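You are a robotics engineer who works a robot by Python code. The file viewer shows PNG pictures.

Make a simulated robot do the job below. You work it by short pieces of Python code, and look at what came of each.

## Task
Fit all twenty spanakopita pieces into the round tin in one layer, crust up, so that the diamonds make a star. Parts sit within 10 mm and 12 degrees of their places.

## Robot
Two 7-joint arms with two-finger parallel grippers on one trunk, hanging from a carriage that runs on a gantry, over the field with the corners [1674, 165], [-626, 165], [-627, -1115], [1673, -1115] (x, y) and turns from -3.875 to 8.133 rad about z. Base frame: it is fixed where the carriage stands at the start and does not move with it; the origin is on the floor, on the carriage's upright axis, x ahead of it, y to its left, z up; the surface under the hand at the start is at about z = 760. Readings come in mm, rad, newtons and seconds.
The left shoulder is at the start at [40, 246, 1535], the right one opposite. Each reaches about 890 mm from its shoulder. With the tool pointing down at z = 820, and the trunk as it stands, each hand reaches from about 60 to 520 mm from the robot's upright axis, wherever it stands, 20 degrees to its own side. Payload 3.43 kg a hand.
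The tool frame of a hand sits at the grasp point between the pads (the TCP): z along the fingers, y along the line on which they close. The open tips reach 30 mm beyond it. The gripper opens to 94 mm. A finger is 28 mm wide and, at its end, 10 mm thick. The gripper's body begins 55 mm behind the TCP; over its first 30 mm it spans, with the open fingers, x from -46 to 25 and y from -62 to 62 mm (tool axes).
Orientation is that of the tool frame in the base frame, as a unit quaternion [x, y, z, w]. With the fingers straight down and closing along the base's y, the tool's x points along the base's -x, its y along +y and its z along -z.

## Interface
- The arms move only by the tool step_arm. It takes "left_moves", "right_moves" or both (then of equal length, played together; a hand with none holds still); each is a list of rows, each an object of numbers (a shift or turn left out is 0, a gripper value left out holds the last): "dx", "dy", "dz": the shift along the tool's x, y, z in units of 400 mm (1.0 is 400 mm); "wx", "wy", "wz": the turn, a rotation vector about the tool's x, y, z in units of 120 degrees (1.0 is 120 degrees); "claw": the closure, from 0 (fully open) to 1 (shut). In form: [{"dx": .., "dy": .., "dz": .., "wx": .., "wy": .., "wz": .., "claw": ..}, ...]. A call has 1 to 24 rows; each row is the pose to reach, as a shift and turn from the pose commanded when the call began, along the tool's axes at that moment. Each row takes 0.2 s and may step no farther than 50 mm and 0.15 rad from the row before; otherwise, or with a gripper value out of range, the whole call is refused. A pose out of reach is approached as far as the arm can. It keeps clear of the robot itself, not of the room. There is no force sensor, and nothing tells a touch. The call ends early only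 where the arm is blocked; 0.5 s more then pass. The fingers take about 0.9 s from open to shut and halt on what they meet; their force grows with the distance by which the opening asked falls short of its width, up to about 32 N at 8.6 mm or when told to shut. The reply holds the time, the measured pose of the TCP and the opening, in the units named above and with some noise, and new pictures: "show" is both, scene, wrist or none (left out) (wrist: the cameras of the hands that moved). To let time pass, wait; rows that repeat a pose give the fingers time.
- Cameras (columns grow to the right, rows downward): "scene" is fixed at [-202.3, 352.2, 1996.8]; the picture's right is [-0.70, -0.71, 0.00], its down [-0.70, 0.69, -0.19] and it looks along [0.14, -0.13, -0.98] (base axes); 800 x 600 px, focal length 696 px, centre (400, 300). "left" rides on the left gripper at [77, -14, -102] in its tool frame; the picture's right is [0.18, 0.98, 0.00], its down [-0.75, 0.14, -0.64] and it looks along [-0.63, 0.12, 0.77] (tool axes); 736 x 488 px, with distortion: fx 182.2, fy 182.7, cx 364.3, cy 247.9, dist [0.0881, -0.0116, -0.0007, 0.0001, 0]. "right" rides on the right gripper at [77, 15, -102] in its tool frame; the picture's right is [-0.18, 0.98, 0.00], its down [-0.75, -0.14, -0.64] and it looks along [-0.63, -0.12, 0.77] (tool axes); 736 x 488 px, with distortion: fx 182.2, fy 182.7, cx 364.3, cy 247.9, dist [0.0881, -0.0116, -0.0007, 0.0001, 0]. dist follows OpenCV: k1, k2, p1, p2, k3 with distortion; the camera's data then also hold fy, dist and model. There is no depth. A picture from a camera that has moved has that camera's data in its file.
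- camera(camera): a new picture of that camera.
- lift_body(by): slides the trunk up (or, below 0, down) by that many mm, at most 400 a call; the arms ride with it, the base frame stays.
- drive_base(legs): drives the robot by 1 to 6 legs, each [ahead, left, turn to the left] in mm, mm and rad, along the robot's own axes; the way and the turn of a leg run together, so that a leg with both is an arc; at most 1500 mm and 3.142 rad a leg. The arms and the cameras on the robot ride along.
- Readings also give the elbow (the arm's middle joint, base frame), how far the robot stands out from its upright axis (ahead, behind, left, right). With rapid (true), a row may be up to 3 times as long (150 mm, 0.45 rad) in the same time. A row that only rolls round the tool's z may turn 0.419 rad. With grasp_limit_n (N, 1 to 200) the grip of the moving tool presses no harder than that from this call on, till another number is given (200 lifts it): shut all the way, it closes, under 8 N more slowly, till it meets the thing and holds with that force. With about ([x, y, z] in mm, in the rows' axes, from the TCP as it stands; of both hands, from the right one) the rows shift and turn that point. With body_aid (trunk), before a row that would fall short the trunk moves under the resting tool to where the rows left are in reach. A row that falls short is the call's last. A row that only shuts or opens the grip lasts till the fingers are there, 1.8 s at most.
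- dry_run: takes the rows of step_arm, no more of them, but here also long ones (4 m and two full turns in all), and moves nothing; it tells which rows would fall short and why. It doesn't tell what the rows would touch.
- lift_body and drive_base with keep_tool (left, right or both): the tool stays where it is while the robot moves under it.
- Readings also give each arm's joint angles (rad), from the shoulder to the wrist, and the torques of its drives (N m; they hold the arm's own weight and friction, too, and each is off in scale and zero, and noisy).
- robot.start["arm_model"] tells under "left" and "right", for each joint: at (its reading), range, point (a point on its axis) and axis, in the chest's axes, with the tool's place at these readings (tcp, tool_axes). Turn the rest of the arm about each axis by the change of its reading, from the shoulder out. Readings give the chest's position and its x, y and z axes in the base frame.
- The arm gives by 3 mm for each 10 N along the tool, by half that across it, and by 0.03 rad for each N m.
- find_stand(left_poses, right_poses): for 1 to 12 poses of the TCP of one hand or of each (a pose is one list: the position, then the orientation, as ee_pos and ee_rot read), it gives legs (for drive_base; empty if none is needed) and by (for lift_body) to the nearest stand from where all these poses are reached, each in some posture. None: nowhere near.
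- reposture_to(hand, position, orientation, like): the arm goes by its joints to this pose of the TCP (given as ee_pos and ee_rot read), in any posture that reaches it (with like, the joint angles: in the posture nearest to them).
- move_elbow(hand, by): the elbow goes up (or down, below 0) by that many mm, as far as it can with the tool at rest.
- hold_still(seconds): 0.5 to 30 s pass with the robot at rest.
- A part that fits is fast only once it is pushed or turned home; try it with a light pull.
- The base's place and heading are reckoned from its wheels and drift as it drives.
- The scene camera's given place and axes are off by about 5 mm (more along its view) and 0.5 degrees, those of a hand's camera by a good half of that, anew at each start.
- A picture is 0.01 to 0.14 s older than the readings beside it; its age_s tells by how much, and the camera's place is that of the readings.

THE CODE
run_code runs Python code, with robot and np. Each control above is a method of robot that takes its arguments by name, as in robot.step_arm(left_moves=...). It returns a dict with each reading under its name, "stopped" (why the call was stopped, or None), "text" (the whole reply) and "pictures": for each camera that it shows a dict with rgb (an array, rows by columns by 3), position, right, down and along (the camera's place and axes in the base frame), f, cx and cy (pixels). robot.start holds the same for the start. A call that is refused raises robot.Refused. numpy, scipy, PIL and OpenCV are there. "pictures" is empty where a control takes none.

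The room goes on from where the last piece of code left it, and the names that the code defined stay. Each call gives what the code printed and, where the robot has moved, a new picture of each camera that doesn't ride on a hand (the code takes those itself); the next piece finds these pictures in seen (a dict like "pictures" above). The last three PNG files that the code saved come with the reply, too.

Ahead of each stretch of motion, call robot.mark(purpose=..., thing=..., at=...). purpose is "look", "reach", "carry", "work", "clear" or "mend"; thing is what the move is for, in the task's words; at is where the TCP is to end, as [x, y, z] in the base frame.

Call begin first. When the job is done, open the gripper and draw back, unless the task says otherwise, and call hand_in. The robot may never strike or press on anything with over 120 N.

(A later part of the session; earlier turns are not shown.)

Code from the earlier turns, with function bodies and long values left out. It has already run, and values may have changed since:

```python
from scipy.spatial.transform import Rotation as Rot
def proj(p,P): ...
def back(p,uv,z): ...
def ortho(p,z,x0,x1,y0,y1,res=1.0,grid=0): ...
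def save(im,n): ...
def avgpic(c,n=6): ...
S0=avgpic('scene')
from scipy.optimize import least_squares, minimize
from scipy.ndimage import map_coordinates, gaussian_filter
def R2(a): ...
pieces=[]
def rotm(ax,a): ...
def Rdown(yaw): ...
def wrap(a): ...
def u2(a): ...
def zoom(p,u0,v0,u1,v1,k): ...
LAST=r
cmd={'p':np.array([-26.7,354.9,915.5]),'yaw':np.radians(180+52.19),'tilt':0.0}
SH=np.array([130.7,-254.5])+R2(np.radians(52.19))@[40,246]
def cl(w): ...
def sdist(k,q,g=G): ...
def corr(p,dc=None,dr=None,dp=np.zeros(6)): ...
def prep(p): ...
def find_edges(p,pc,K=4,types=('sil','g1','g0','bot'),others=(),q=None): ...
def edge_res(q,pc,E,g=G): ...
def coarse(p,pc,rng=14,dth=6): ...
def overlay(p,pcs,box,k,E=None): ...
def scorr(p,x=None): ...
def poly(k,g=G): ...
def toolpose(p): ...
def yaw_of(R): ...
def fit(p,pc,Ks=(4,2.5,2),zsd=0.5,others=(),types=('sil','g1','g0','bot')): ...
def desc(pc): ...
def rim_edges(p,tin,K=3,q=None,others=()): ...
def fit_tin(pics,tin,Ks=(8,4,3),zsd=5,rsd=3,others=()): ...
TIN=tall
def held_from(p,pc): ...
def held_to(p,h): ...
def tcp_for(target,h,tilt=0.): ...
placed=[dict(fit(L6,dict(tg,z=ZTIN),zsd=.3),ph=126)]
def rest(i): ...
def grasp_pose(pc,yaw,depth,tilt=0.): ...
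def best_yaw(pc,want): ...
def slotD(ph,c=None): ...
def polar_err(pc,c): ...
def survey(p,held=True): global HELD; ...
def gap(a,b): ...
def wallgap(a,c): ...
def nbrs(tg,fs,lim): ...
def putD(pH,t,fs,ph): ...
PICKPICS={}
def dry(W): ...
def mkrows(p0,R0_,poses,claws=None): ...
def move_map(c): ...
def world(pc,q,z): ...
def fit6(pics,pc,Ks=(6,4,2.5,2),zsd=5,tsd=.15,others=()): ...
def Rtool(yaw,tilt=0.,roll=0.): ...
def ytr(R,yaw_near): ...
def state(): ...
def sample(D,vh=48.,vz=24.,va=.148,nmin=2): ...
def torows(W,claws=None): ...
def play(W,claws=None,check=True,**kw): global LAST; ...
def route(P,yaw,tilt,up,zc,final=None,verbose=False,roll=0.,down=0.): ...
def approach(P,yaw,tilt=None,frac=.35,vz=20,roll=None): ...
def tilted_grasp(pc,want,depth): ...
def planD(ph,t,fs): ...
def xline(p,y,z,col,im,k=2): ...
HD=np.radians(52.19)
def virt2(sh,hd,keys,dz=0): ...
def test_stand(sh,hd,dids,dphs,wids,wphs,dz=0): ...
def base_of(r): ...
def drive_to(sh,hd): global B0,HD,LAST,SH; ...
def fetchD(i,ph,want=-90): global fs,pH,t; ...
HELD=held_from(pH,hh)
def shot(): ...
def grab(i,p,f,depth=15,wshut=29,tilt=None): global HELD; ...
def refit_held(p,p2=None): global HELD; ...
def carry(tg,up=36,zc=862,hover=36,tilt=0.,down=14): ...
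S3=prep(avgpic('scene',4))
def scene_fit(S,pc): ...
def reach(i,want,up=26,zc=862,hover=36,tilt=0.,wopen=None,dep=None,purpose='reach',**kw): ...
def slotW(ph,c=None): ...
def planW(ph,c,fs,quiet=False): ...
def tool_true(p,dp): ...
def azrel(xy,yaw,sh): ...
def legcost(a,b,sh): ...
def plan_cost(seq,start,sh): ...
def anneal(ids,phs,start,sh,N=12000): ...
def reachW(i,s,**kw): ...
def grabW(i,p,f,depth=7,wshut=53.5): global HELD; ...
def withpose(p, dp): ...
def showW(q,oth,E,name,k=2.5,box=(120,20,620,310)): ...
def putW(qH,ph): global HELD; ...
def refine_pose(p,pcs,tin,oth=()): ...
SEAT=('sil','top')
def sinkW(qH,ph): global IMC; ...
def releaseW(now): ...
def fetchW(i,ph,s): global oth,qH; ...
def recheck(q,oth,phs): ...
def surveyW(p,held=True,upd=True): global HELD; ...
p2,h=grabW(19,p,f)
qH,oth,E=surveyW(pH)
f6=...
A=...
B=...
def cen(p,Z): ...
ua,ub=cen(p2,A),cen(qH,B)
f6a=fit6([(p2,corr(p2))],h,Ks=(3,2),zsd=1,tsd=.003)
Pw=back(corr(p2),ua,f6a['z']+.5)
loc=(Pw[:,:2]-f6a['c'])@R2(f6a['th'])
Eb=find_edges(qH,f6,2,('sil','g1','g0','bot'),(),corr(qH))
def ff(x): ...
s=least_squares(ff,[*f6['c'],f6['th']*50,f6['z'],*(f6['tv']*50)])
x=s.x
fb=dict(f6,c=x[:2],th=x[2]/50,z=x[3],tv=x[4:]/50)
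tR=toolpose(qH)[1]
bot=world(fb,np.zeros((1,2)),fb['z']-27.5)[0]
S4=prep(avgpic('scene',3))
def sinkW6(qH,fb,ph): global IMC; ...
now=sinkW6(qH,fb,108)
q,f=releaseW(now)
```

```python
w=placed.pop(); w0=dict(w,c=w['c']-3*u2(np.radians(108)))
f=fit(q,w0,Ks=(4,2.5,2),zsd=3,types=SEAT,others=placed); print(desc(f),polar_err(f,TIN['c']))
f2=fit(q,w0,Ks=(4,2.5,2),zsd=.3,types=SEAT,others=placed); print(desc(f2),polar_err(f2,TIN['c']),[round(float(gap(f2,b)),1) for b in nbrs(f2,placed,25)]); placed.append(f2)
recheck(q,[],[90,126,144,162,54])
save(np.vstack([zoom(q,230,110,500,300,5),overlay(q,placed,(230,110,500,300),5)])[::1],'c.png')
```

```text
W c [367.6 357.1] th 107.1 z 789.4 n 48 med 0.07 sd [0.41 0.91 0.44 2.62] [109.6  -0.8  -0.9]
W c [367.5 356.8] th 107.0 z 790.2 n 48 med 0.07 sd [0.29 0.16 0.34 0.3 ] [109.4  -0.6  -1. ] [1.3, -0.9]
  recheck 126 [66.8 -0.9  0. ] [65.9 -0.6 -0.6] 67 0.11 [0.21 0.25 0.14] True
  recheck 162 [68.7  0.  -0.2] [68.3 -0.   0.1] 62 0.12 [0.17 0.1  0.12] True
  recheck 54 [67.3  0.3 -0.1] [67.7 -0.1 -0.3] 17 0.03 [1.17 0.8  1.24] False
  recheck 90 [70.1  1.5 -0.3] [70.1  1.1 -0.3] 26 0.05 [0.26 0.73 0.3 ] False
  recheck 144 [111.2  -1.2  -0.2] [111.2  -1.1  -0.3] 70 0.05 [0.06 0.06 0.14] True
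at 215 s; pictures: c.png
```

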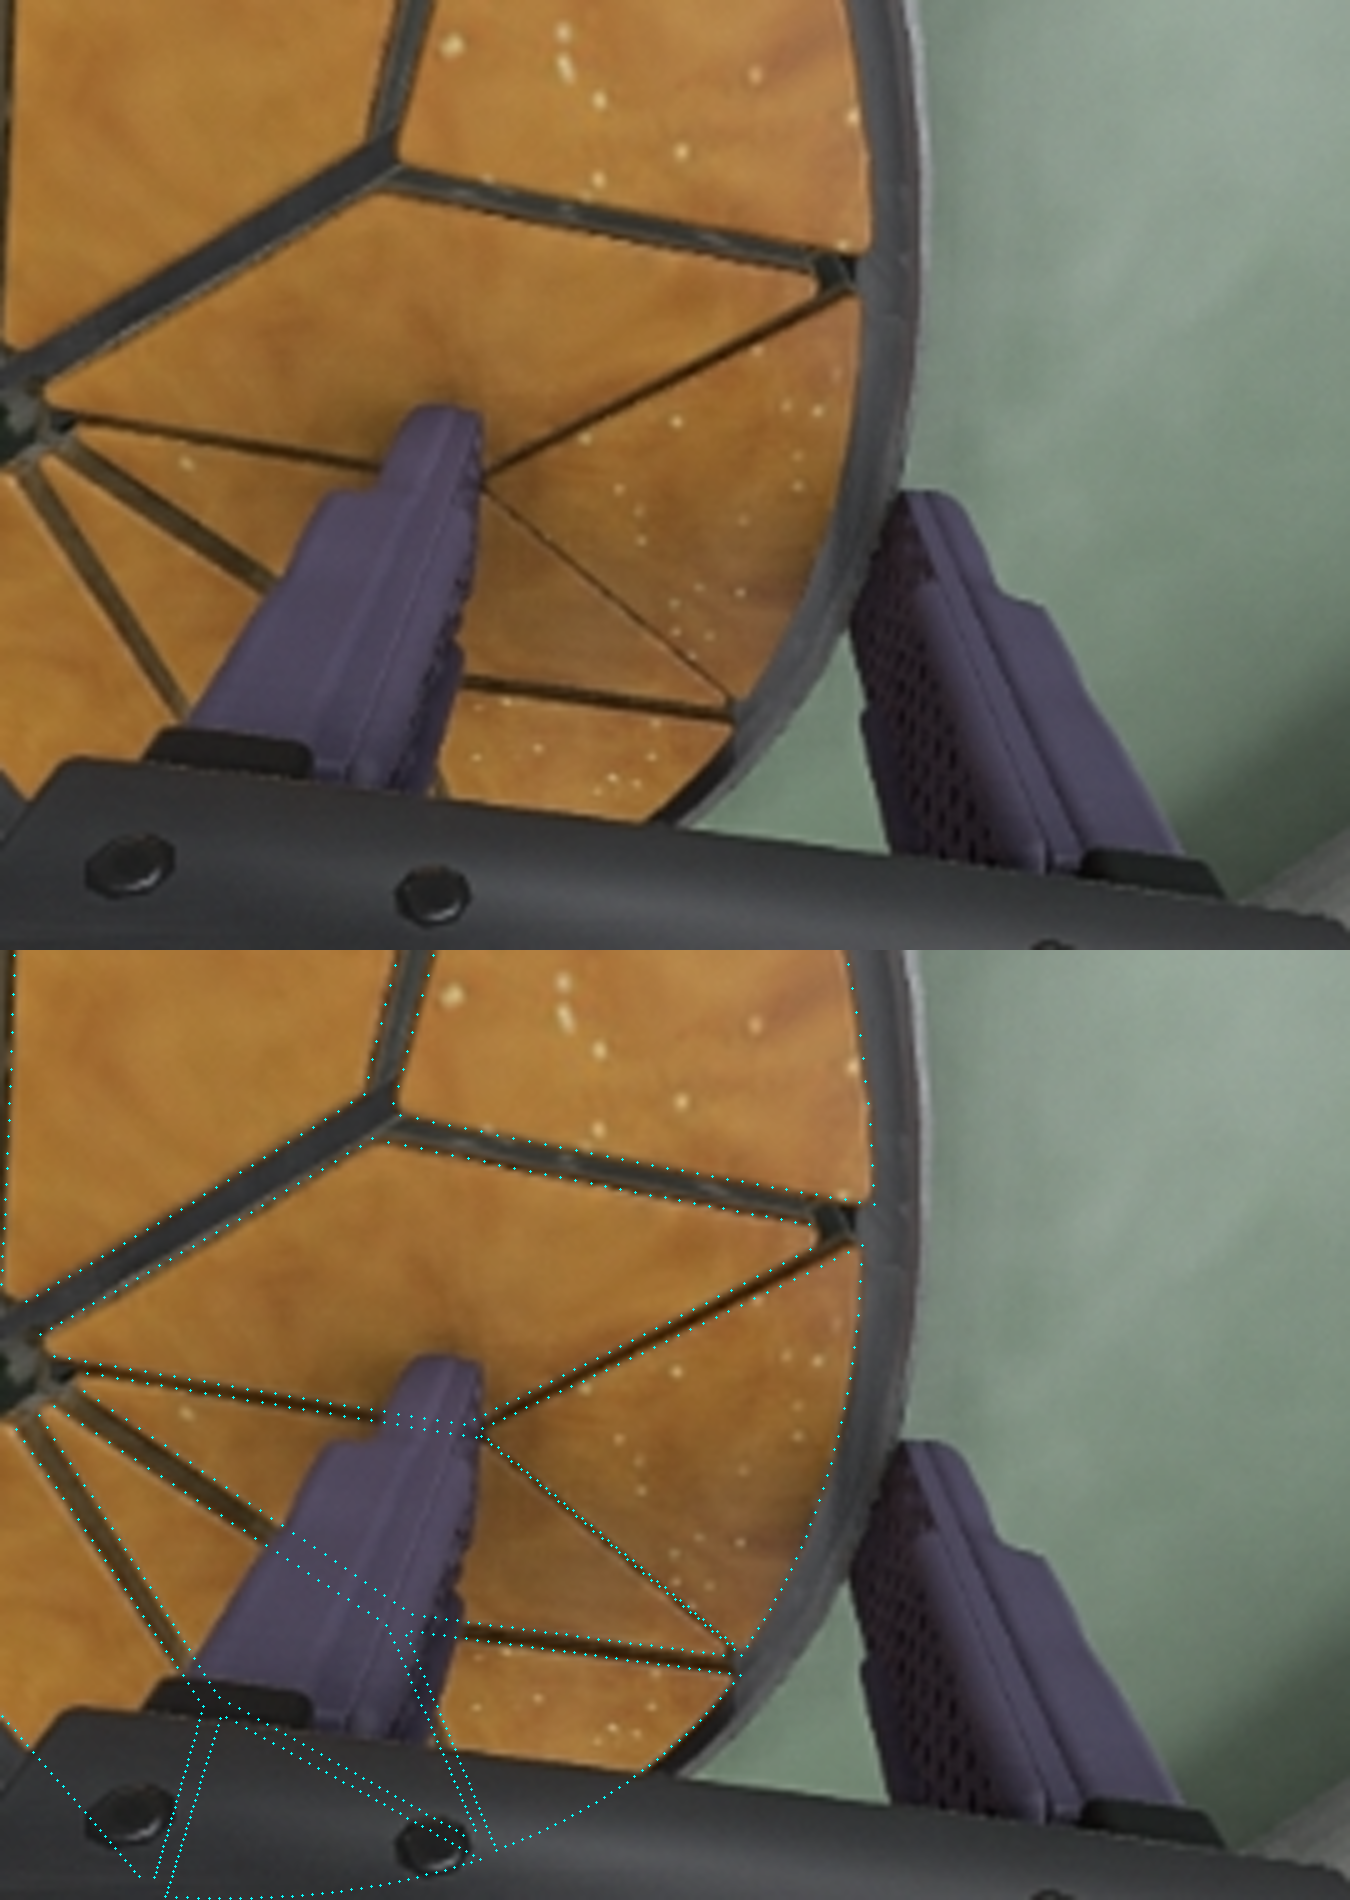

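```python
def fetchW(i,ph,s):
    global qH,oth,pP,hP
    p,f=reachW(i,s,up=14)
    ia=overlay(p,[f],(230,100,500,300),3,f['E']); save(ia,'a.png')
    assert f['n']>30 and f['med']<.3 and abs(f['z']-pieces[i]['z'])<3
    pP,hP=grabW(i,p,f,depth=8,wshut=51.5); v0=HELD['v'].copy()
    save(np.hstack([ia,overlay(pP,[hP],(230,100,500,300),3,hP['E'])]),'a.png')
    assert 54.5<LAST['left_width']<60 and HELD['v'][2]<25.5
    pH=carry(slotW(ph),hover=35.5,zc=860)
    qH,oth,E=surveyW(pH); showW(qH,oth,E,'b.png',2.5)
    print('now',polar_err(dict(oth[0],ph=ph),TIN['c']),oth[0]['z'].round(1))
    assert np.linalg.norm(HELD['v']-v0)<1.2,'shifted in the fingers'
fetchW(2,0,1); recheck(qH,oth,[18,342])
now=sinkW(qH,0); q,f=releaseW(now)
```

```text
t 217.6 rows 11 p [-16.1 355.9 851.8] err [-0.9  0.7  2.9] rot [ 2.  2. -6.] w 71.7 q [ 0.23  0.2   0.86  1.33 -0.69 -1.64 -1.21] chest 1364.9
seen W c [-17.5 362.2] th 92.2 z 798.8 n 115 med 0.09 sd [0.27 0.14 0.25 0.52] shift [-2.  -1.1]
t 219.5 rows 4 p [-17.8 355.1 820.6] err [-0.9  1.6  2.1] rot [-0.  2.  3.] w 56.5 q [ 0.19  0.24  0.81  1.24 -0.65 -1.54 -1.19] chest 1364.9
held [-0.5  7.7 21.6] -90.2 n 92 med 0.09 z 798.9 [0.27 0.13 0.26 0.43]
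t 223.2 rows 16 p [505.1 254.  847.2] err [0.6 0.9 0.3] rot [4. 1. 2.] w 56.5 q [ 0.61 -0.08 -0.3   0.87 -0.8  -1.43 -1.53] chest 1365.2
held [-0.6  7.6 21.8] -90.2 n 75 med 0.11 [0.2  0.24 0.29 0.47] was [-0.5  7.7 21.6]
dp [-0.3  1.   0.2] [ 2.5 -4.  -2.2]
  vs map: D126 [0.6, 0.0, 0.0] D162 [0.9, 0.0, -0.2] D198 [0.3, 0.1, 0.0] D54 [-0.1, -0.1, -0.4] W36 [0.1, 0.0, -0.1]
  tin [ 0.5 -0.9] [55]
now [111.6   1.9  -0. ] 825.3
  recheck 342 [67.3 -0.7  0. ] [68.  -0.8  0.2] 24 0.04 [0.82 0.81 1.14] False
  recheck 18 [69.1  0.2  0.5] [68.9  0.1  0.2] 80 0.13 [0.28 0.16 0.15] True
planW 0 [111.2  -0.6   0. ] gaps [3.3, 3.2] wall 3.2
shift [ -0.3  -2.3 -22.4] 0.0
t 224.7 rows 5 p [503.3 251.8 825.3] err [-0.8  1.   0.8] rot [4. 1. 2.] w 56.5 q [ 0.62 -0.07 -0.36  0.8  -0.74 -1.35 -1.55] chest 1365.2
in fingers [-0.8  7.5 21.8] -90.4 n 28 med 0.13 | at [110.8  -1.1  -0.2] z 802.8 gaps [2.6, 3.3] 3.6
t 225.4 rows 1 p [503.2 251.8 825.3] err [-0.9  1.   0.8] rot [4. 1. 2.] w 63.6 q [ 0.62 -0.07 -0.36  0.8  -0.74 -1.35 -1.55] chest 1365.2
lies W c [511.9 251. ] th 359.9 z 789.5 n 42 med 0.05 sd [0.34 0.47 0.32 1.06] [111.2  -1.6  -0.1]
at 225 s; pictures: scene, a.png, b.png, c.png
```

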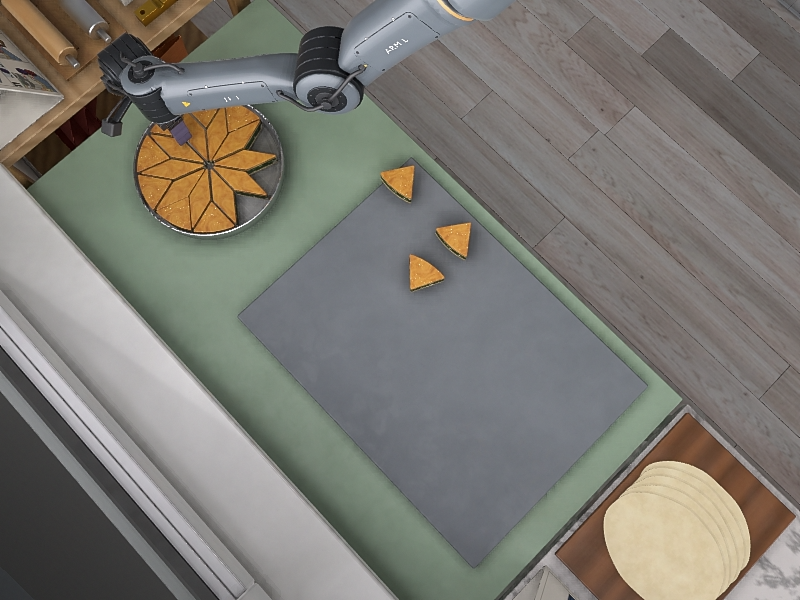

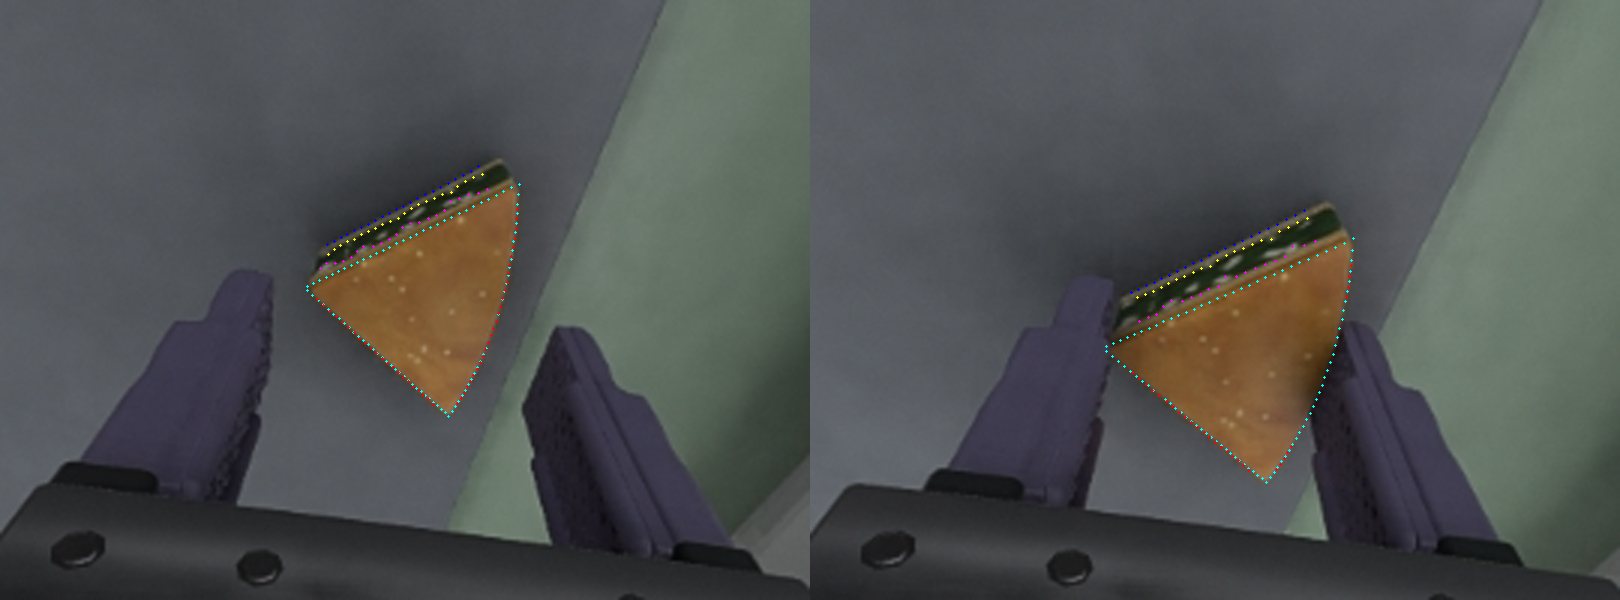

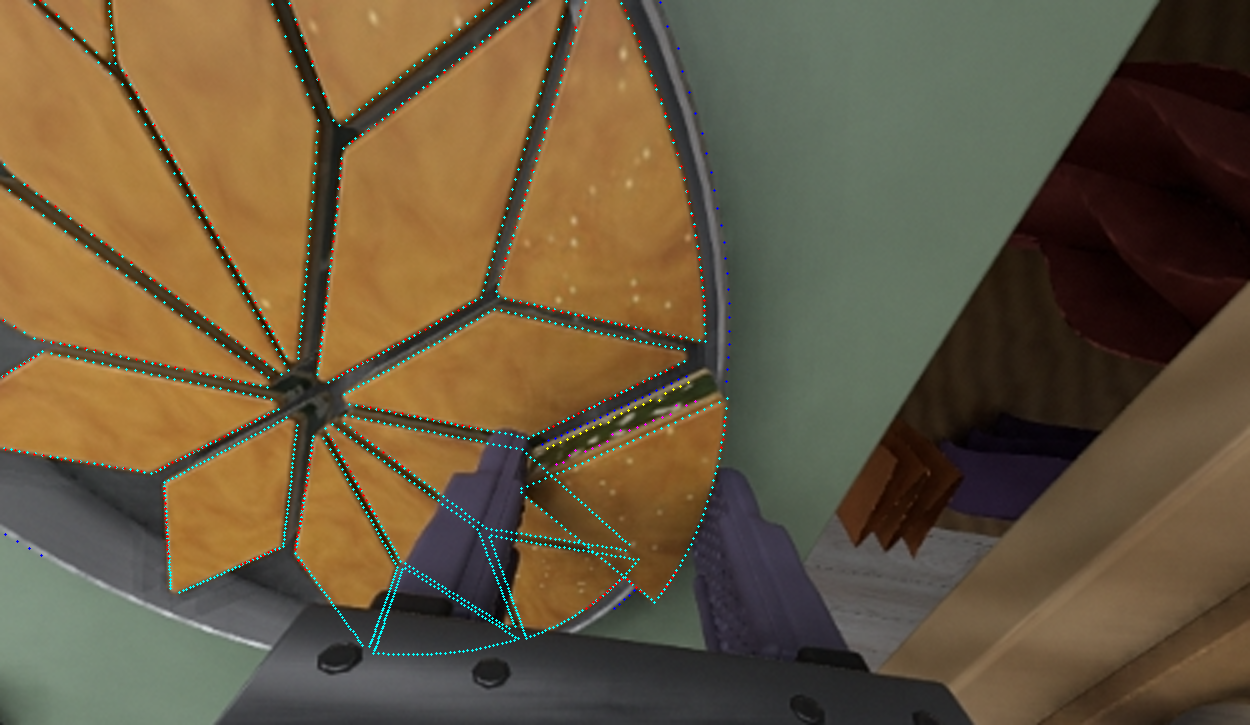

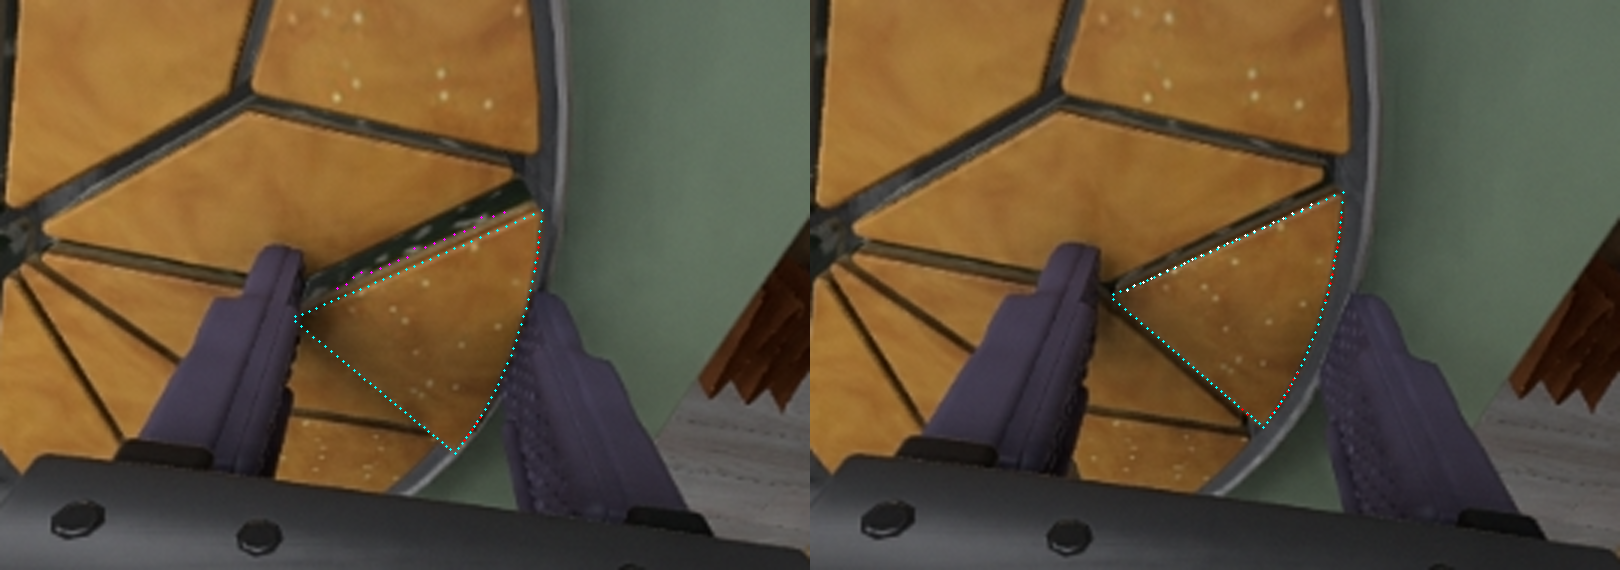

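```python
import itertools
shC=np.array([140,-275.])
test_stand(shC,HD,[],[],[13,17,18],[180,216,252])
best=[]
for I in itertools.permutations([13,17,18]):
    for Pp in itertools.permutations([180,216,252]):
        for S in itertools.product([1,-1],repeat=3):
            seq=list(zip(I,Pp,S)); best.append((plan_cost(seq,(cmd['p'][:2]+shC-SH,cmd['yaw']),shC)+1.5*sum(s<0 for s in S),seq))
best.sort(); 
for b in best[:4]: print(round(b[0],1),b[1])
for i,ph,s in best[0][1]:
    pc=pieces[i]; y=pc['th']+s*np.pi/2; g=grasp_pose(pc,y,8)
    fb_=np.array([[x,sy*yy] for x in np.linspace(-14,14,8) for yy in (36,41,46) for sy in (1,-1)])@Rdown(y)[:2,:2].T+g[:2]
    print(i,ph,s,'rel',np.degrees([azrel(g[:2],y,shC)[1],azrel(TIN['c']+103*u2(np.radians(ph)),np.radians(ph)+s*np.pi/2,shC)[1]]).round(),'finger room',round(min(sdist('W',(fb_-b['c'])@R2(b['th'])).min() for b in rest(i)),1))
```

```text
stand [ 140. -275.] 60.0
76.9 [(17, 180, 1), (13, 252, -1), (18, 216, 1)]
78.4 [(13, 252, -1), (18, 180, 1), (17, 216, 1)]
78.8 [(18, 180, 1), (13, 252, -1), (17, 216, 1)]
79.0 [(18, 180, 1), (17, 216, 1), (13, 252, 1)]
17 180 1 rel [-116.   17.] finger room 30.8
13 252 -1 rel [-103.  -80.] finger room 30.7
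18 216 1 rel [-87.  57.] finger room 67.7
at 225 s; pictures: scene
```

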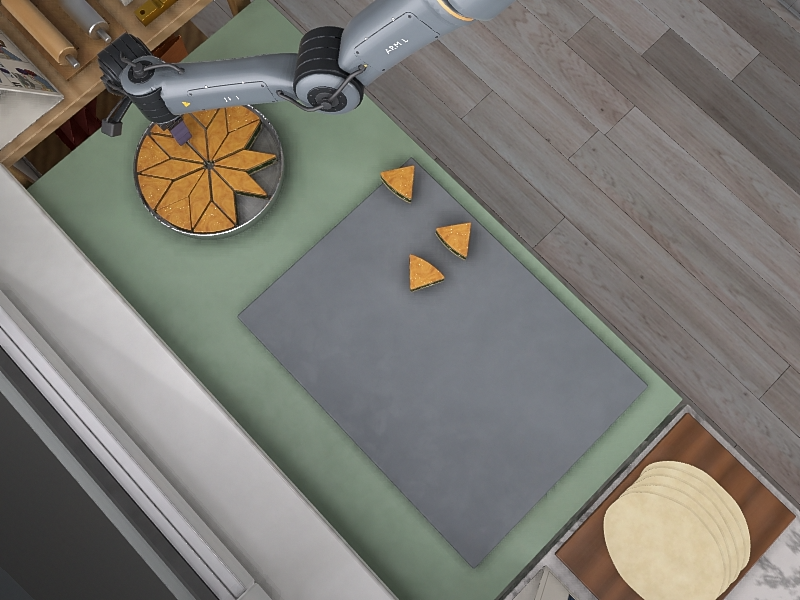

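```python
i=17; pc=pieces[i]; yaw=pc['th']+np.pi/2; g=grasp_pose(pc,yaw,7)
P=g+[0,0,28]; P[:2]+=SH-shC
W=route(P,yaw,0,14,858); k=int(np.argmax(W[:,2]>=cmd['p'][2]+13))+1
robot.mark(purpose='reach',thing='spanakopita wedge',at=g.round(1).tolist())
play(W,[None]*k+[cl(72)]*(len(W)-k),check=False)
drive_to(shC,HD)
p=prep(shot()); f=fit(p,coarse(p,pc,10,4.5),zsd=3,others=rest(i)); print('seen',desc(f),'shift',(f['c']-pc['c']).round(1)); PICKPICS[i]=[p]
save(overlay(p,[f],(150,0,580,300),3,f['E']),'a.png')
```

```text
t 229.0 rows 16 p [-68.  176.3 851.1] err [-2.6 -1.8  2.2] rot [-4.  2. -0.] w 72.2 q [ 0.06 -0.18  1.3   1.85 -0.77 -1.73 -1.54] chest 1365.2
None base [ 331.4 -430.8] 59.86 wanted [ 332.8 -433. ] [332.2, -428.9, 1.044] chest z 1364.2
ee-cmd [-0.9 -0.9  1.5] [-2.  2. -1.]
seen W c [-17.   23.4] th 92.0 z 798.2 n 115 med 0.11 sd [0.27 0.14 0.26 0.52] shift [-2.  1.]
at 231 s; pictures: scene, a.png
```

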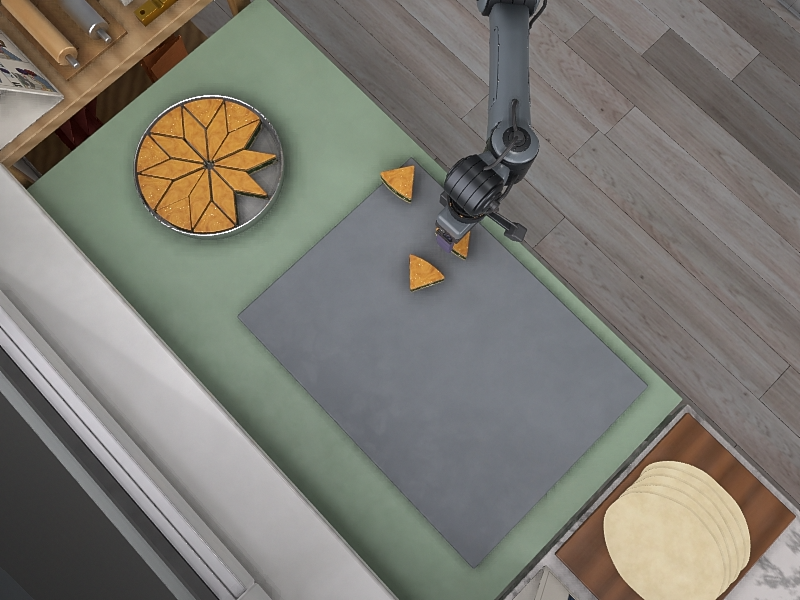

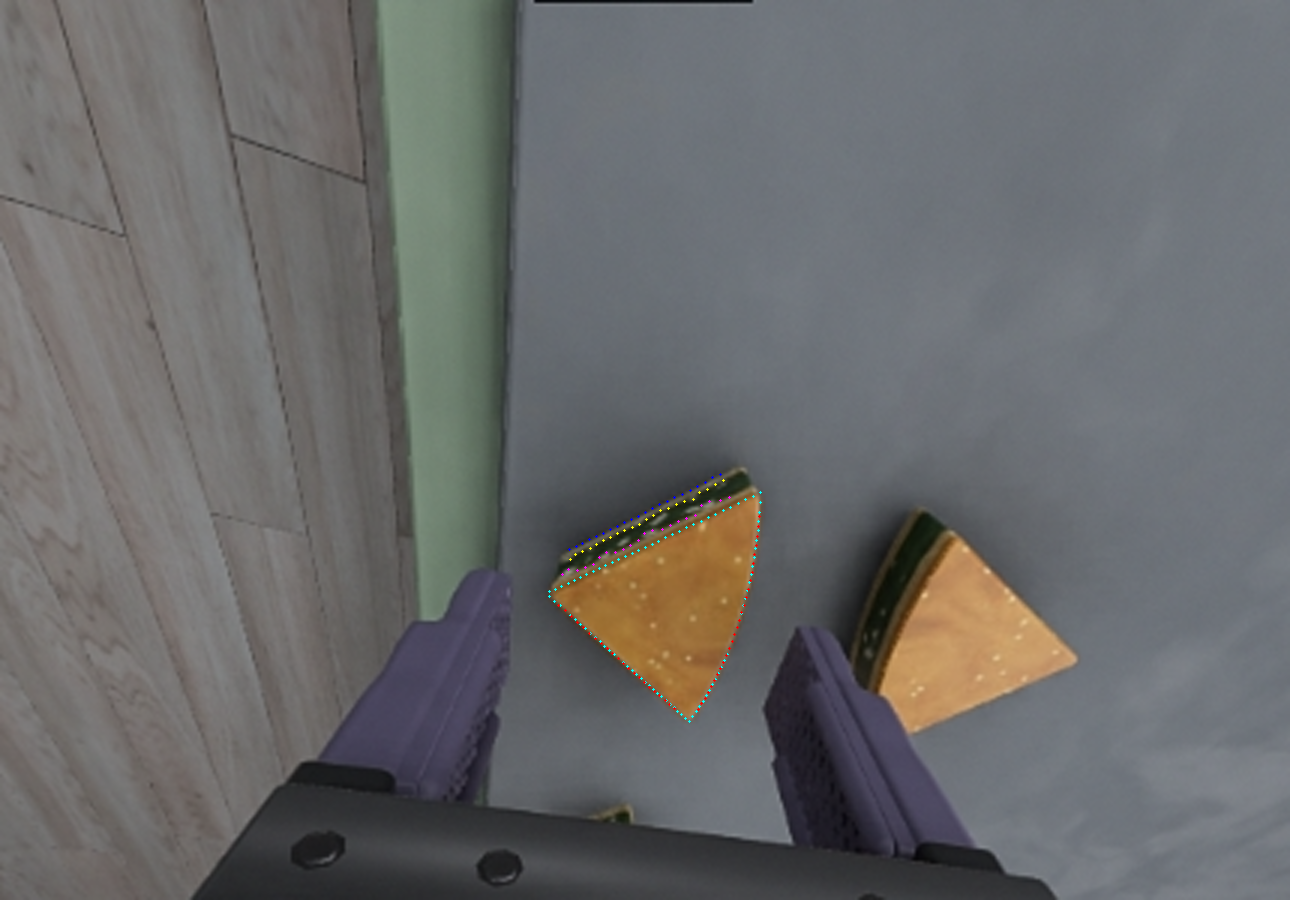

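```python
pP,hP=grabW(17,p,f,depth=8,wshut=51.5); v0=HELD['v'].copy()
assert 54.5<LAST['left_width']<60 and HELD['v'][2]<25.5
pH=carry(slotW(180),hover=35.5,zc=860)
tt,_=fit_tin([(pH,None)],TIN,Ks=(9,5,3),zsd=.3,rsd=.1,others=placed+[held_to(pH,HELD)]); print('tin',tt['c'].round(1),TIN['c'].round(1),tt['sd'])
if np.linalg.norm(tt['c']-TIN['c'])>1.5: move_map(tt['c'])
qH,oth,E=surveyW(pH); showW(qH,oth,E,'b.png',3)
print('now',polar_err(dict(oth[0],ph=180),TIN['c']),oth[0]['z'].round(1),(HELD['v']-v0).round(1))
recheck(qH,oth,[162,198]); planW(180,TIN['c'],placed)
```

```text
t 232.8 rows 4 p [-16.5  14.2 820.2] err [-0.3 -1.5  0.8] rot [-2.  2.  0.] w 56.4 q [-0.02 -0.16  1.22  1.77 -0.76 -1.63 -1.48] chest 1364.2
held [-0.2  7.7 21.9] -90.2 n 93 med 0.09 z 798.1 [0.27 0.14 0.26 0.43]
t 236.2 rows 15 p [295.7 250.8 847.5] err [-1.2 -1.7  0.3] rot [-1.  1. -3.] w 56.4 q [ 0.48  0.1   0.2   1.04  0.09 -1.54  0.21] chest 1364.2
tin [403.5 252.7] [400.7 252.6] [0.29 0.41 0.17 0.1 ]
held [-0.4  7.6 21.7] -90.1 n 70 med 0.11 [0.19 0.25 0.3  0.45] was [-0.2  7.7 21.9]
dp [0.1 0.6 0. ] [-3.6  0.6  0. ]
  vs map: D234 [0.0, 0.1, -0.2] D270 [-0.4, 0.0, 0.0] D306 [0.2, 0.0, -0.1] D342 [0.2, 0.1, -0.1] D18 [-0.2, 0.1, 0.1] D54 [-0.8, -0.3, 0.0]
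  tin [-0.2  0. ] [53]
now [114.9   0.3  -0. ] 825.3 [-0.2 -0.1 -0.2]
  recheck 162 [68.5 -0.  -0. ] [69.6 -0.4 -0.2] 25 0.04 [0.81 0.73 1.06] False
  recheck 198 [68.3 -0.6 -0.4] [69.2 -1.  -0.7] 61 0.1 [0.39 0.16 0.21] True
planW 180 [112.   -0.7  -0.3] gaps [2.6, 2.6] wall 2.6
at 236 s; pictures: scene, b.png
```

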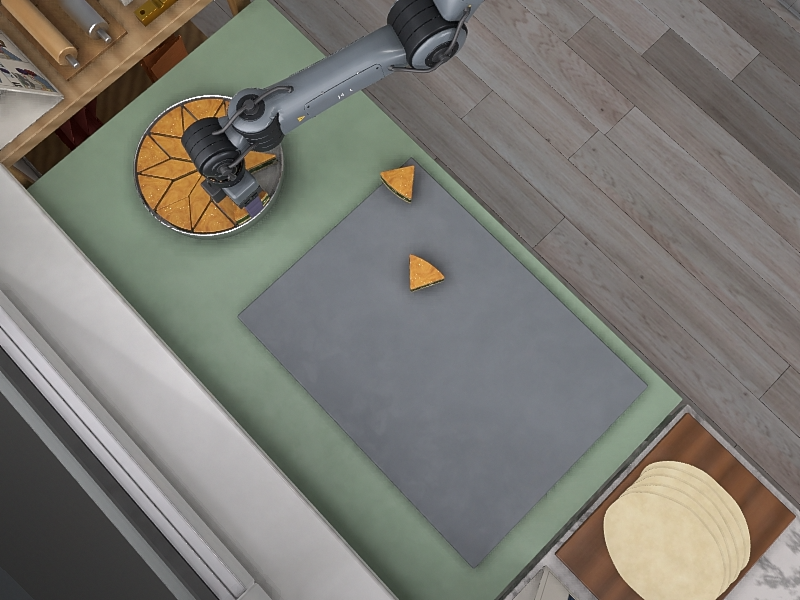

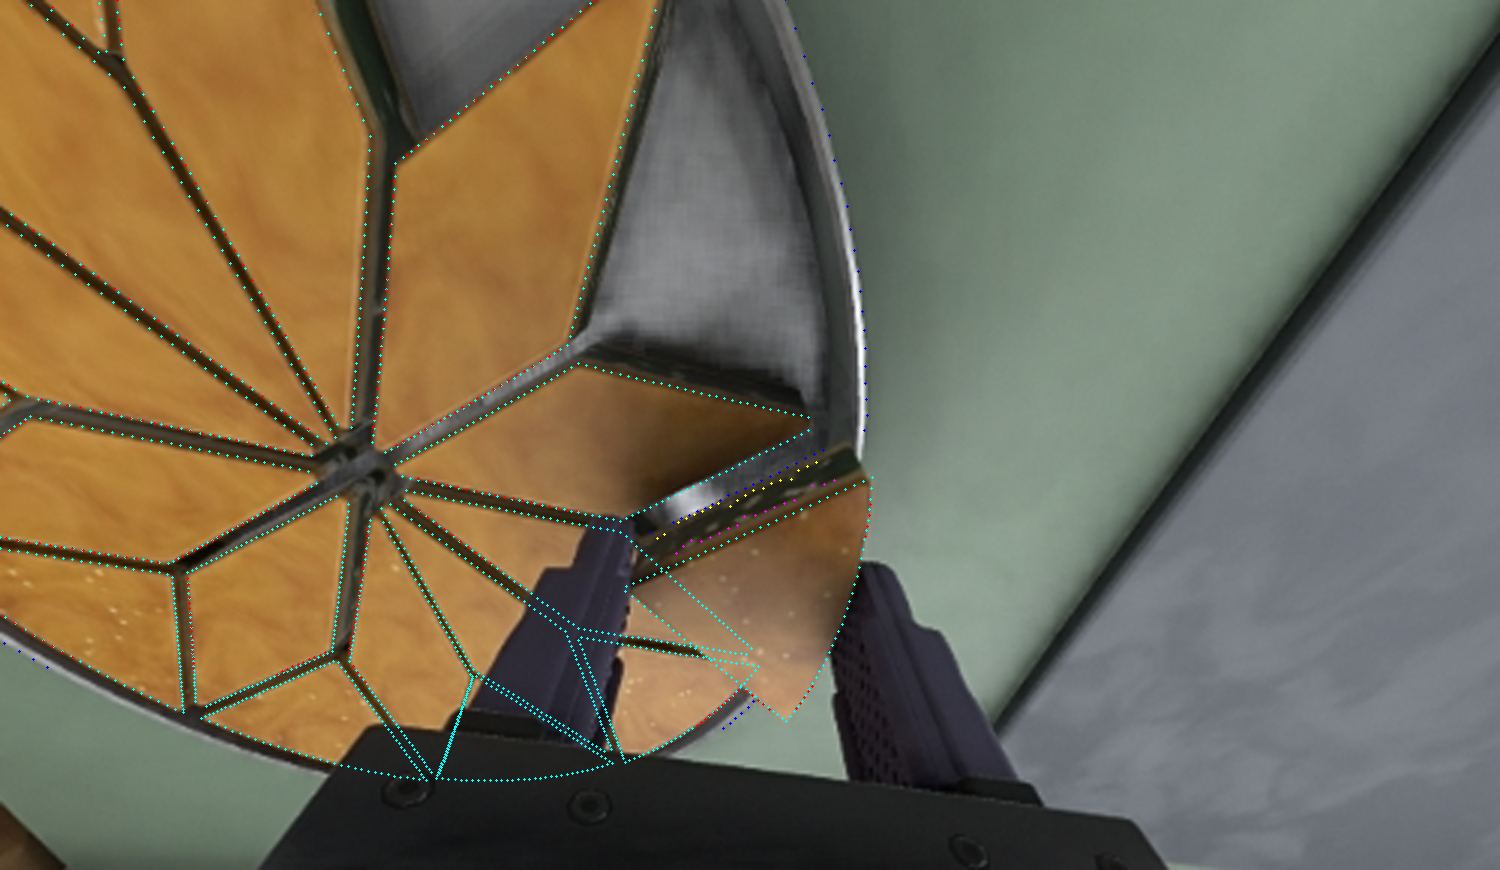

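```python
now=sinkW(qH,180); q,f=releaseW(now)
fetchW(13,252,-1); recheck(qH,oth,[234,270]); planW(252,TIN['c'],placed)
```

```text
planW 180 [112.   -0.7  -0.3] gaps [2.6, 2.6] wall 2.6
shift [  2.8   0.9 -22.3] -0.3
t 237.5 rows 5 p [298.7 252.7 825.8] err [-1.  -0.6  0.8] rot [-1.  1.  3.] w 56.4 q [ 0.5   0.1   0.2   0.95  0.09 -1.46  0.22] chest 1364.2
in fingers [-0.3  7.6 21.6] -90.2 n 21 med 0.1 | at [112.1  -1.1  -0.3] z 803.4 gaps [2.4, 3.0] 2.3
t 238.3 rows 1 p [298.9 252.8 826. ] err [-0.8 -0.5  1. ] rot [-1.  1.  3.] w 63.0 q [ 0.5   0.1   0.2   0.95  0.09 -1.46  0.22] chest 1364.2
lies W c [291.9 256.8] th 179.8 z 789.5 n 40 med 0.08 sd [0.88 0.75 0.45 2.61] [111.6  -4.1  -0.2]
t 241.2 rows 12 p [-26.1 120.6 850.8] err [-2.3  0.3  1.9] rot [-4.  4.  1.] w 72.5 q [ 0.14  0.09  1.12  1.53 -0.79 -1.7  -1.21] chest 1364.2
seen W c [-21.  113.7] th 281.4 z 798.2 n 56 med 0.04 sd [0.46 0.13 0.32 0.72] shift [1.4 1.4]
t 243.3 rows 4 p [-21.7 121.2 820. ] err [-0.6 -0.4  1.3] rot [-2.  4. -4.] w 56.6 q [ 0.08  0.12  1.04  1.44 -0.75 -1.6  -1.15] chest 1364.2
held [ 0.1 -8.  21.2] 90.2 n 58 med 0.09 z 798.1 [0.35 0.29 0.34 0.62]
t 246.3 rows 13 p [370.9 152.1 847.6] err [-0.7 -2.1  1.1] rot [-3.  7.  6.] w 51.7 q [ 0.33  0.02  0.15  1.28 -0.69 -1.62 -0.81] chest 1364.2
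held [ 0.1 -8.  21.2] 90.2 n 0 med 9 [5.  5.  4.  0.6] was [ 0.1 -8.  21.2]
Traceback (most recent call last):
  File "code72", line 3, in <module>
    fetchW(13,252,-1); recheck(qH,oth,[234,270]); planW(252,TIN['c'],placed)
    ~~~~~~^^^^^^^^^^^
  File "code68", line 11, in fetchW
    qH,oth,E=surveyW(pH); showW(qH,oth,E,'b.png',2.5)
             ~~~~~~~^^^^
  File "code60", line 12, in surveyW
    assert hp['n']>20,'piece not seen in the fingers'
           ^^^^^^^^^^
AssertionError: piece not seen in the fingers
at 246 s; pictures: scene, c.png, a.png
```

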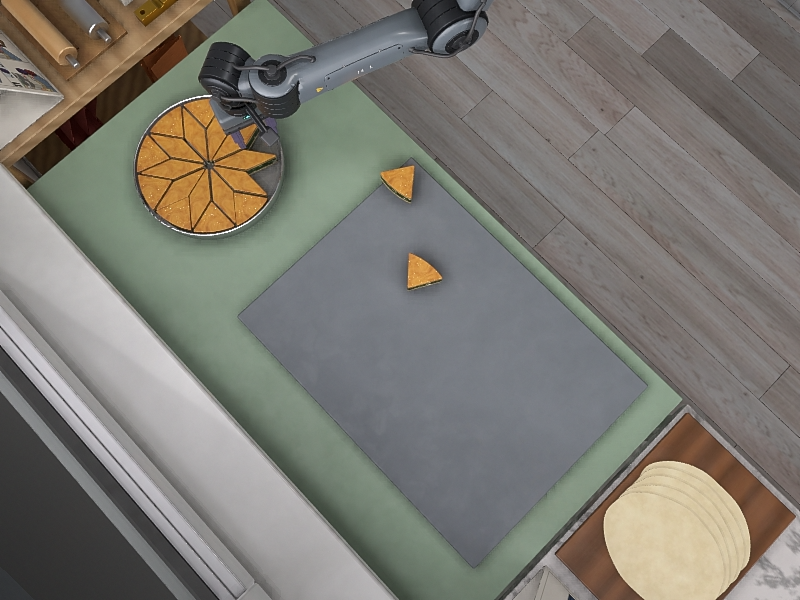

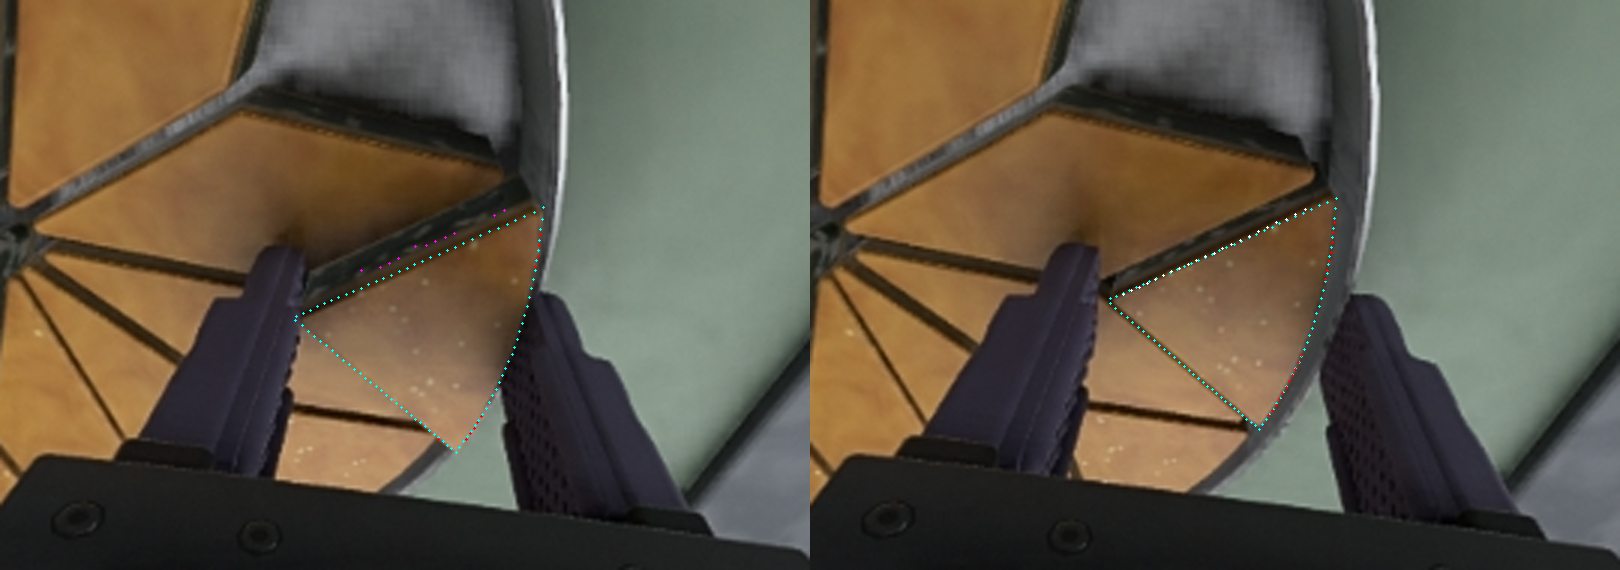

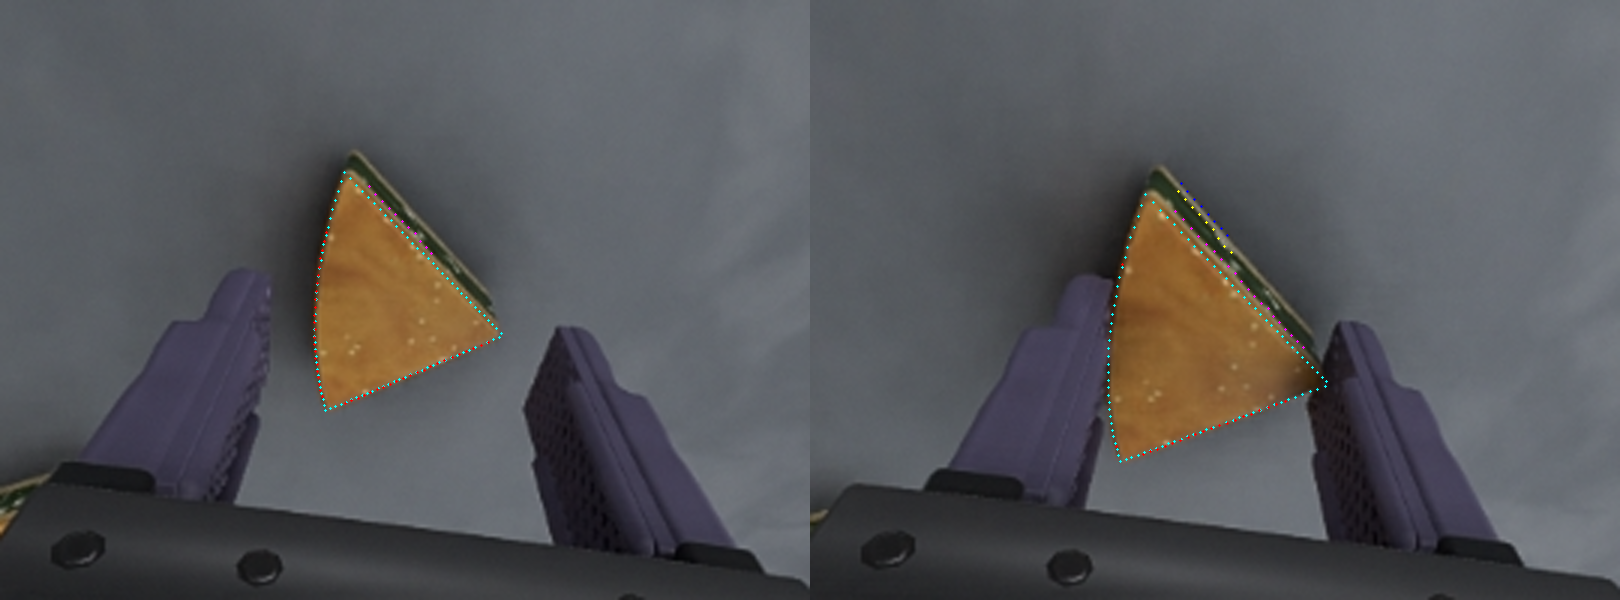

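```python
S5=prep(avgpic('scene',3))
f0=fit6([(S4,scorr(S4))],pieces[13],Ks=(2,2),zsd=.1,tsd=.001)
f1=dict(pieces[13],c=pieces[13]['c']+[3.5,1])
for _ in range(3): f1=fit6([(S5,scorr(S5))],f1,Ks=(2,2),zsd=.1,tsd=.001)
print(f0['c'].round(1),f1['c'].round(1),np.degrees([f0['th'],f1['th']]).round(1))
pieces[13].update(c=f1['c']+[1,1],th=f1['th'],gone=0)
p,f=reachW(13,-1,up=0,purpose='mend')
ia=overlay(p,[f],(230,100,500,300),3,f['E']); save(ia,'a.png')
assert f['n']>30 and f['med']<.3 and abs(f['z']-798)<3
pP,hP=grabW(13,p,f,depth=8.5,wshut=49.5); v0=HELD['v'].copy()
save(np.hstack([ia,overlay(pP,[hP],(230,100,500,300),3,hP['E'])]),'a.png')
```

```text
[-22.4 112.1] [-16.8 114.2] [279.6 277.4]
t 249.0 rows 11 p [-16.  122.5 850.4] err [ 0.9 -0.8  1.5] rot [ 2.  6. -1.] w 71.7 q [ 0.14  0.08  1.1   1.53 -0.79 -1.7  -1.23] chest 1364.2
seen W c [-17.6 115.6] th 277.8 z 798.2 n 43 med 0.05 sd [1.91 0.14 0.39 2.53] shift [-1.7  0.4]
t 250.6 rows 4 p [-18.9 124.3 819.7] err [-0.1  0.4  1.8] rot [ 2.  6. -0.] w 56.5 q [ 0.08  0.13  1.03  1.44 -0.76 -1.59 -1.18] chest 1364.2
held [-0.4 -8.  20.8] 89.9 n 57 med 0.1 z 797.8 [0.44 0.34 0.37 0.72]
at 251 s; pictures: scene, a.png
```

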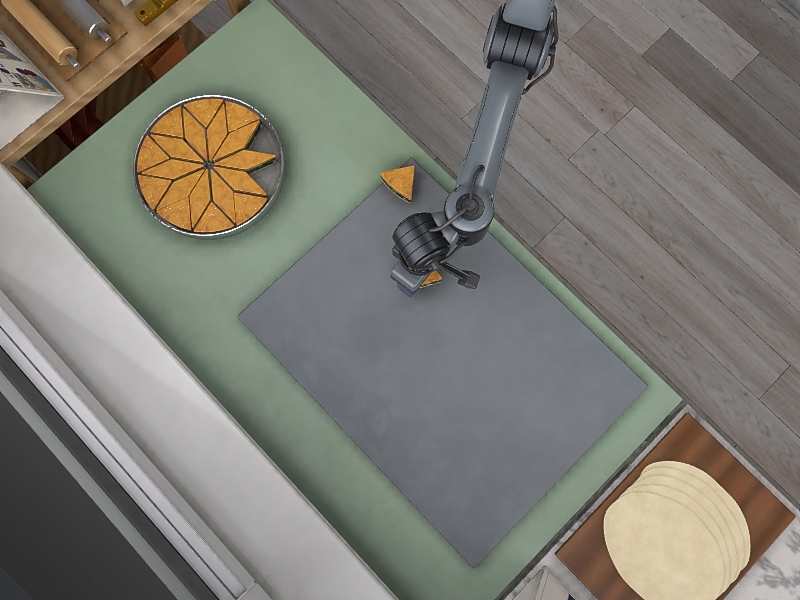

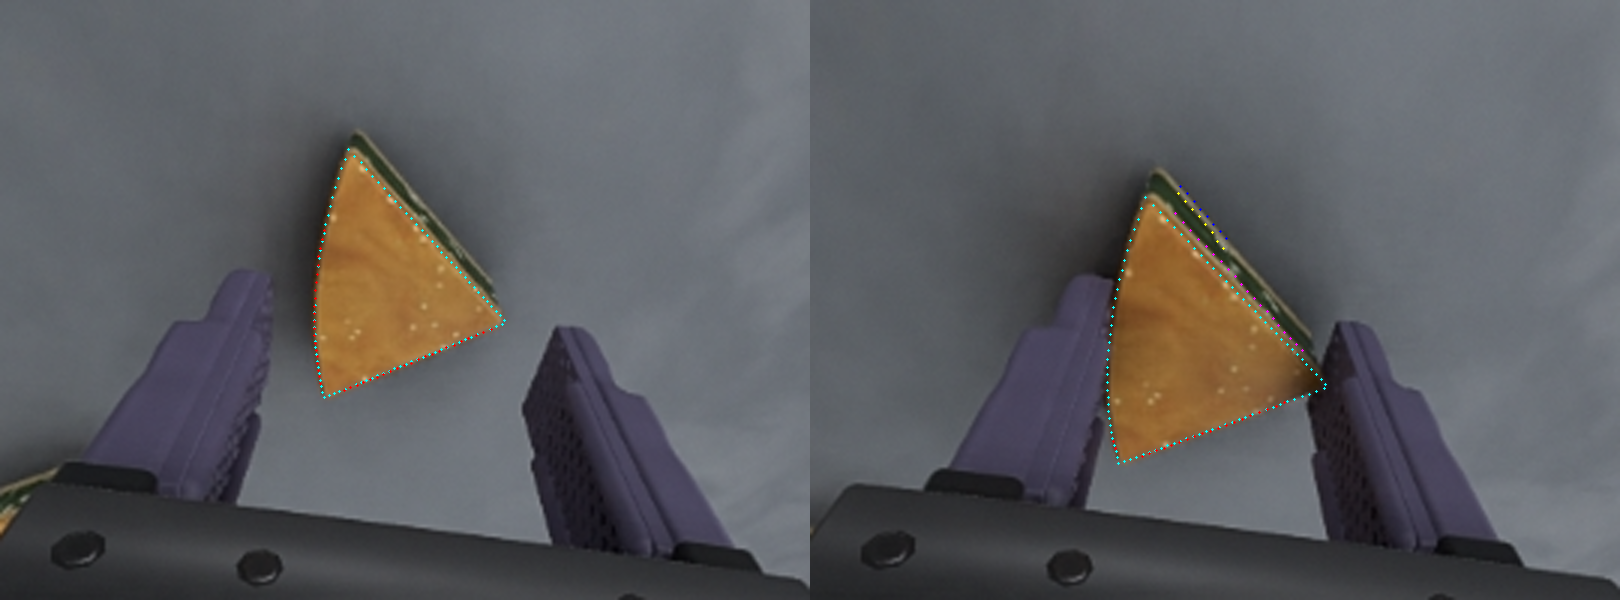

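```python
def lift_check(tg,up=36):
    goal,y=tcp_for(tg,HELD)
    robot.mark(purpose='carry',thing='spanakopita wedge',at=goal.round(1).tolist())
    s0=state(); play(np.array([s0+[0,0,up*e,0,0,0] for e in (.12,.4,.78,1)]))
    p=prep(shot()); hp=fit(p,held_to(p,HELD),zsd=1); h2=held_from(p,hp); print('after lift',h2['v'].round(1),hp['n'],round(hp['med'],2))
    assert LAST['left_width']>54.5 and hp['n']>20 and np.linalg.norm(h2['v']-HELD['v'])<1.5
def carry_on(tg,hover=35.5,down=12):
    goal,y=tcp_for(tg,HELD); P=goal+[0,0,hover]
    W=route(P,y,0,0,max(857,P[2]+down),goal,down=down); play(W,check=False); return prep(shot())
lift_check(slotW(252))
pH=carry_on(slotW(252))
qH,oth,E=surveyW(pH); showW(qH,oth,E,'b.png',2.5)
print('now',polar_err(dict(oth[0],ph=252),TIN['c']),oth[0]['z'].round(1),(HELD['v']-v0).round(1))
recheck(qH,oth,[234,270]); planW(252,TIN['c'],placed)
```

```text
t 252.3 rows 4 p [-20.7 122.6 857. ] err [-1.9 -1.3  3.1] rot [ 2.  6. -0.] w 56.4 q [ 0.15  0.08  1.11  1.54 -0.79 -1.72 -1.23] chest 1364.2
after lift [-0.4 -8.  20.9] 57 0.09
t 255.0 rows 11 p [370.4 153.8 846.2] err [-0.8 -0.6  0.1] rot [ 3.  6. -0.] w 56.4 q [ 0.32  0.02  0.14  1.29 -0.68 -1.62 -0.82] chest 1364.2
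held [-0.4 -8.1 20.9] 90.0 n 41 med 0.11 [0.53 0.28 0.48 0.53] was [-0.4 -8.  20.8]
dp [ 2.3 -0.4  0.3] [-0.3  1.8 -2.6]
  vs map: D162 [0.1, -0.3, -0.3] D198 [-0.7, 0.2, 0.2] D234 [0.1, 0.0, -0.1] D54 [-1.3, 0.3, -0.2] W144 [0.0, 0.2, 0.2]
  tin [ 0.  -0.3] [97]
now [111.8   1.8  -0.1] 825.3 [-0.  -0.   0.1]
  recheck 234 [67.9 -0.6  0.3] [67.7 -0.5  0.3] 80 0.09 [0.22 0.2  0.12] True
  recheck 270 [69.1 -0.1 -0. ] [70.1  0.1 -0. ] 14 0.03 [1.8  1.21 2.01] False
planW 252 [111.6  -0.4  -0. ] gaps [3.1, 3.0] wall 3.0
at 255 s; pictures: scene, b.png
```

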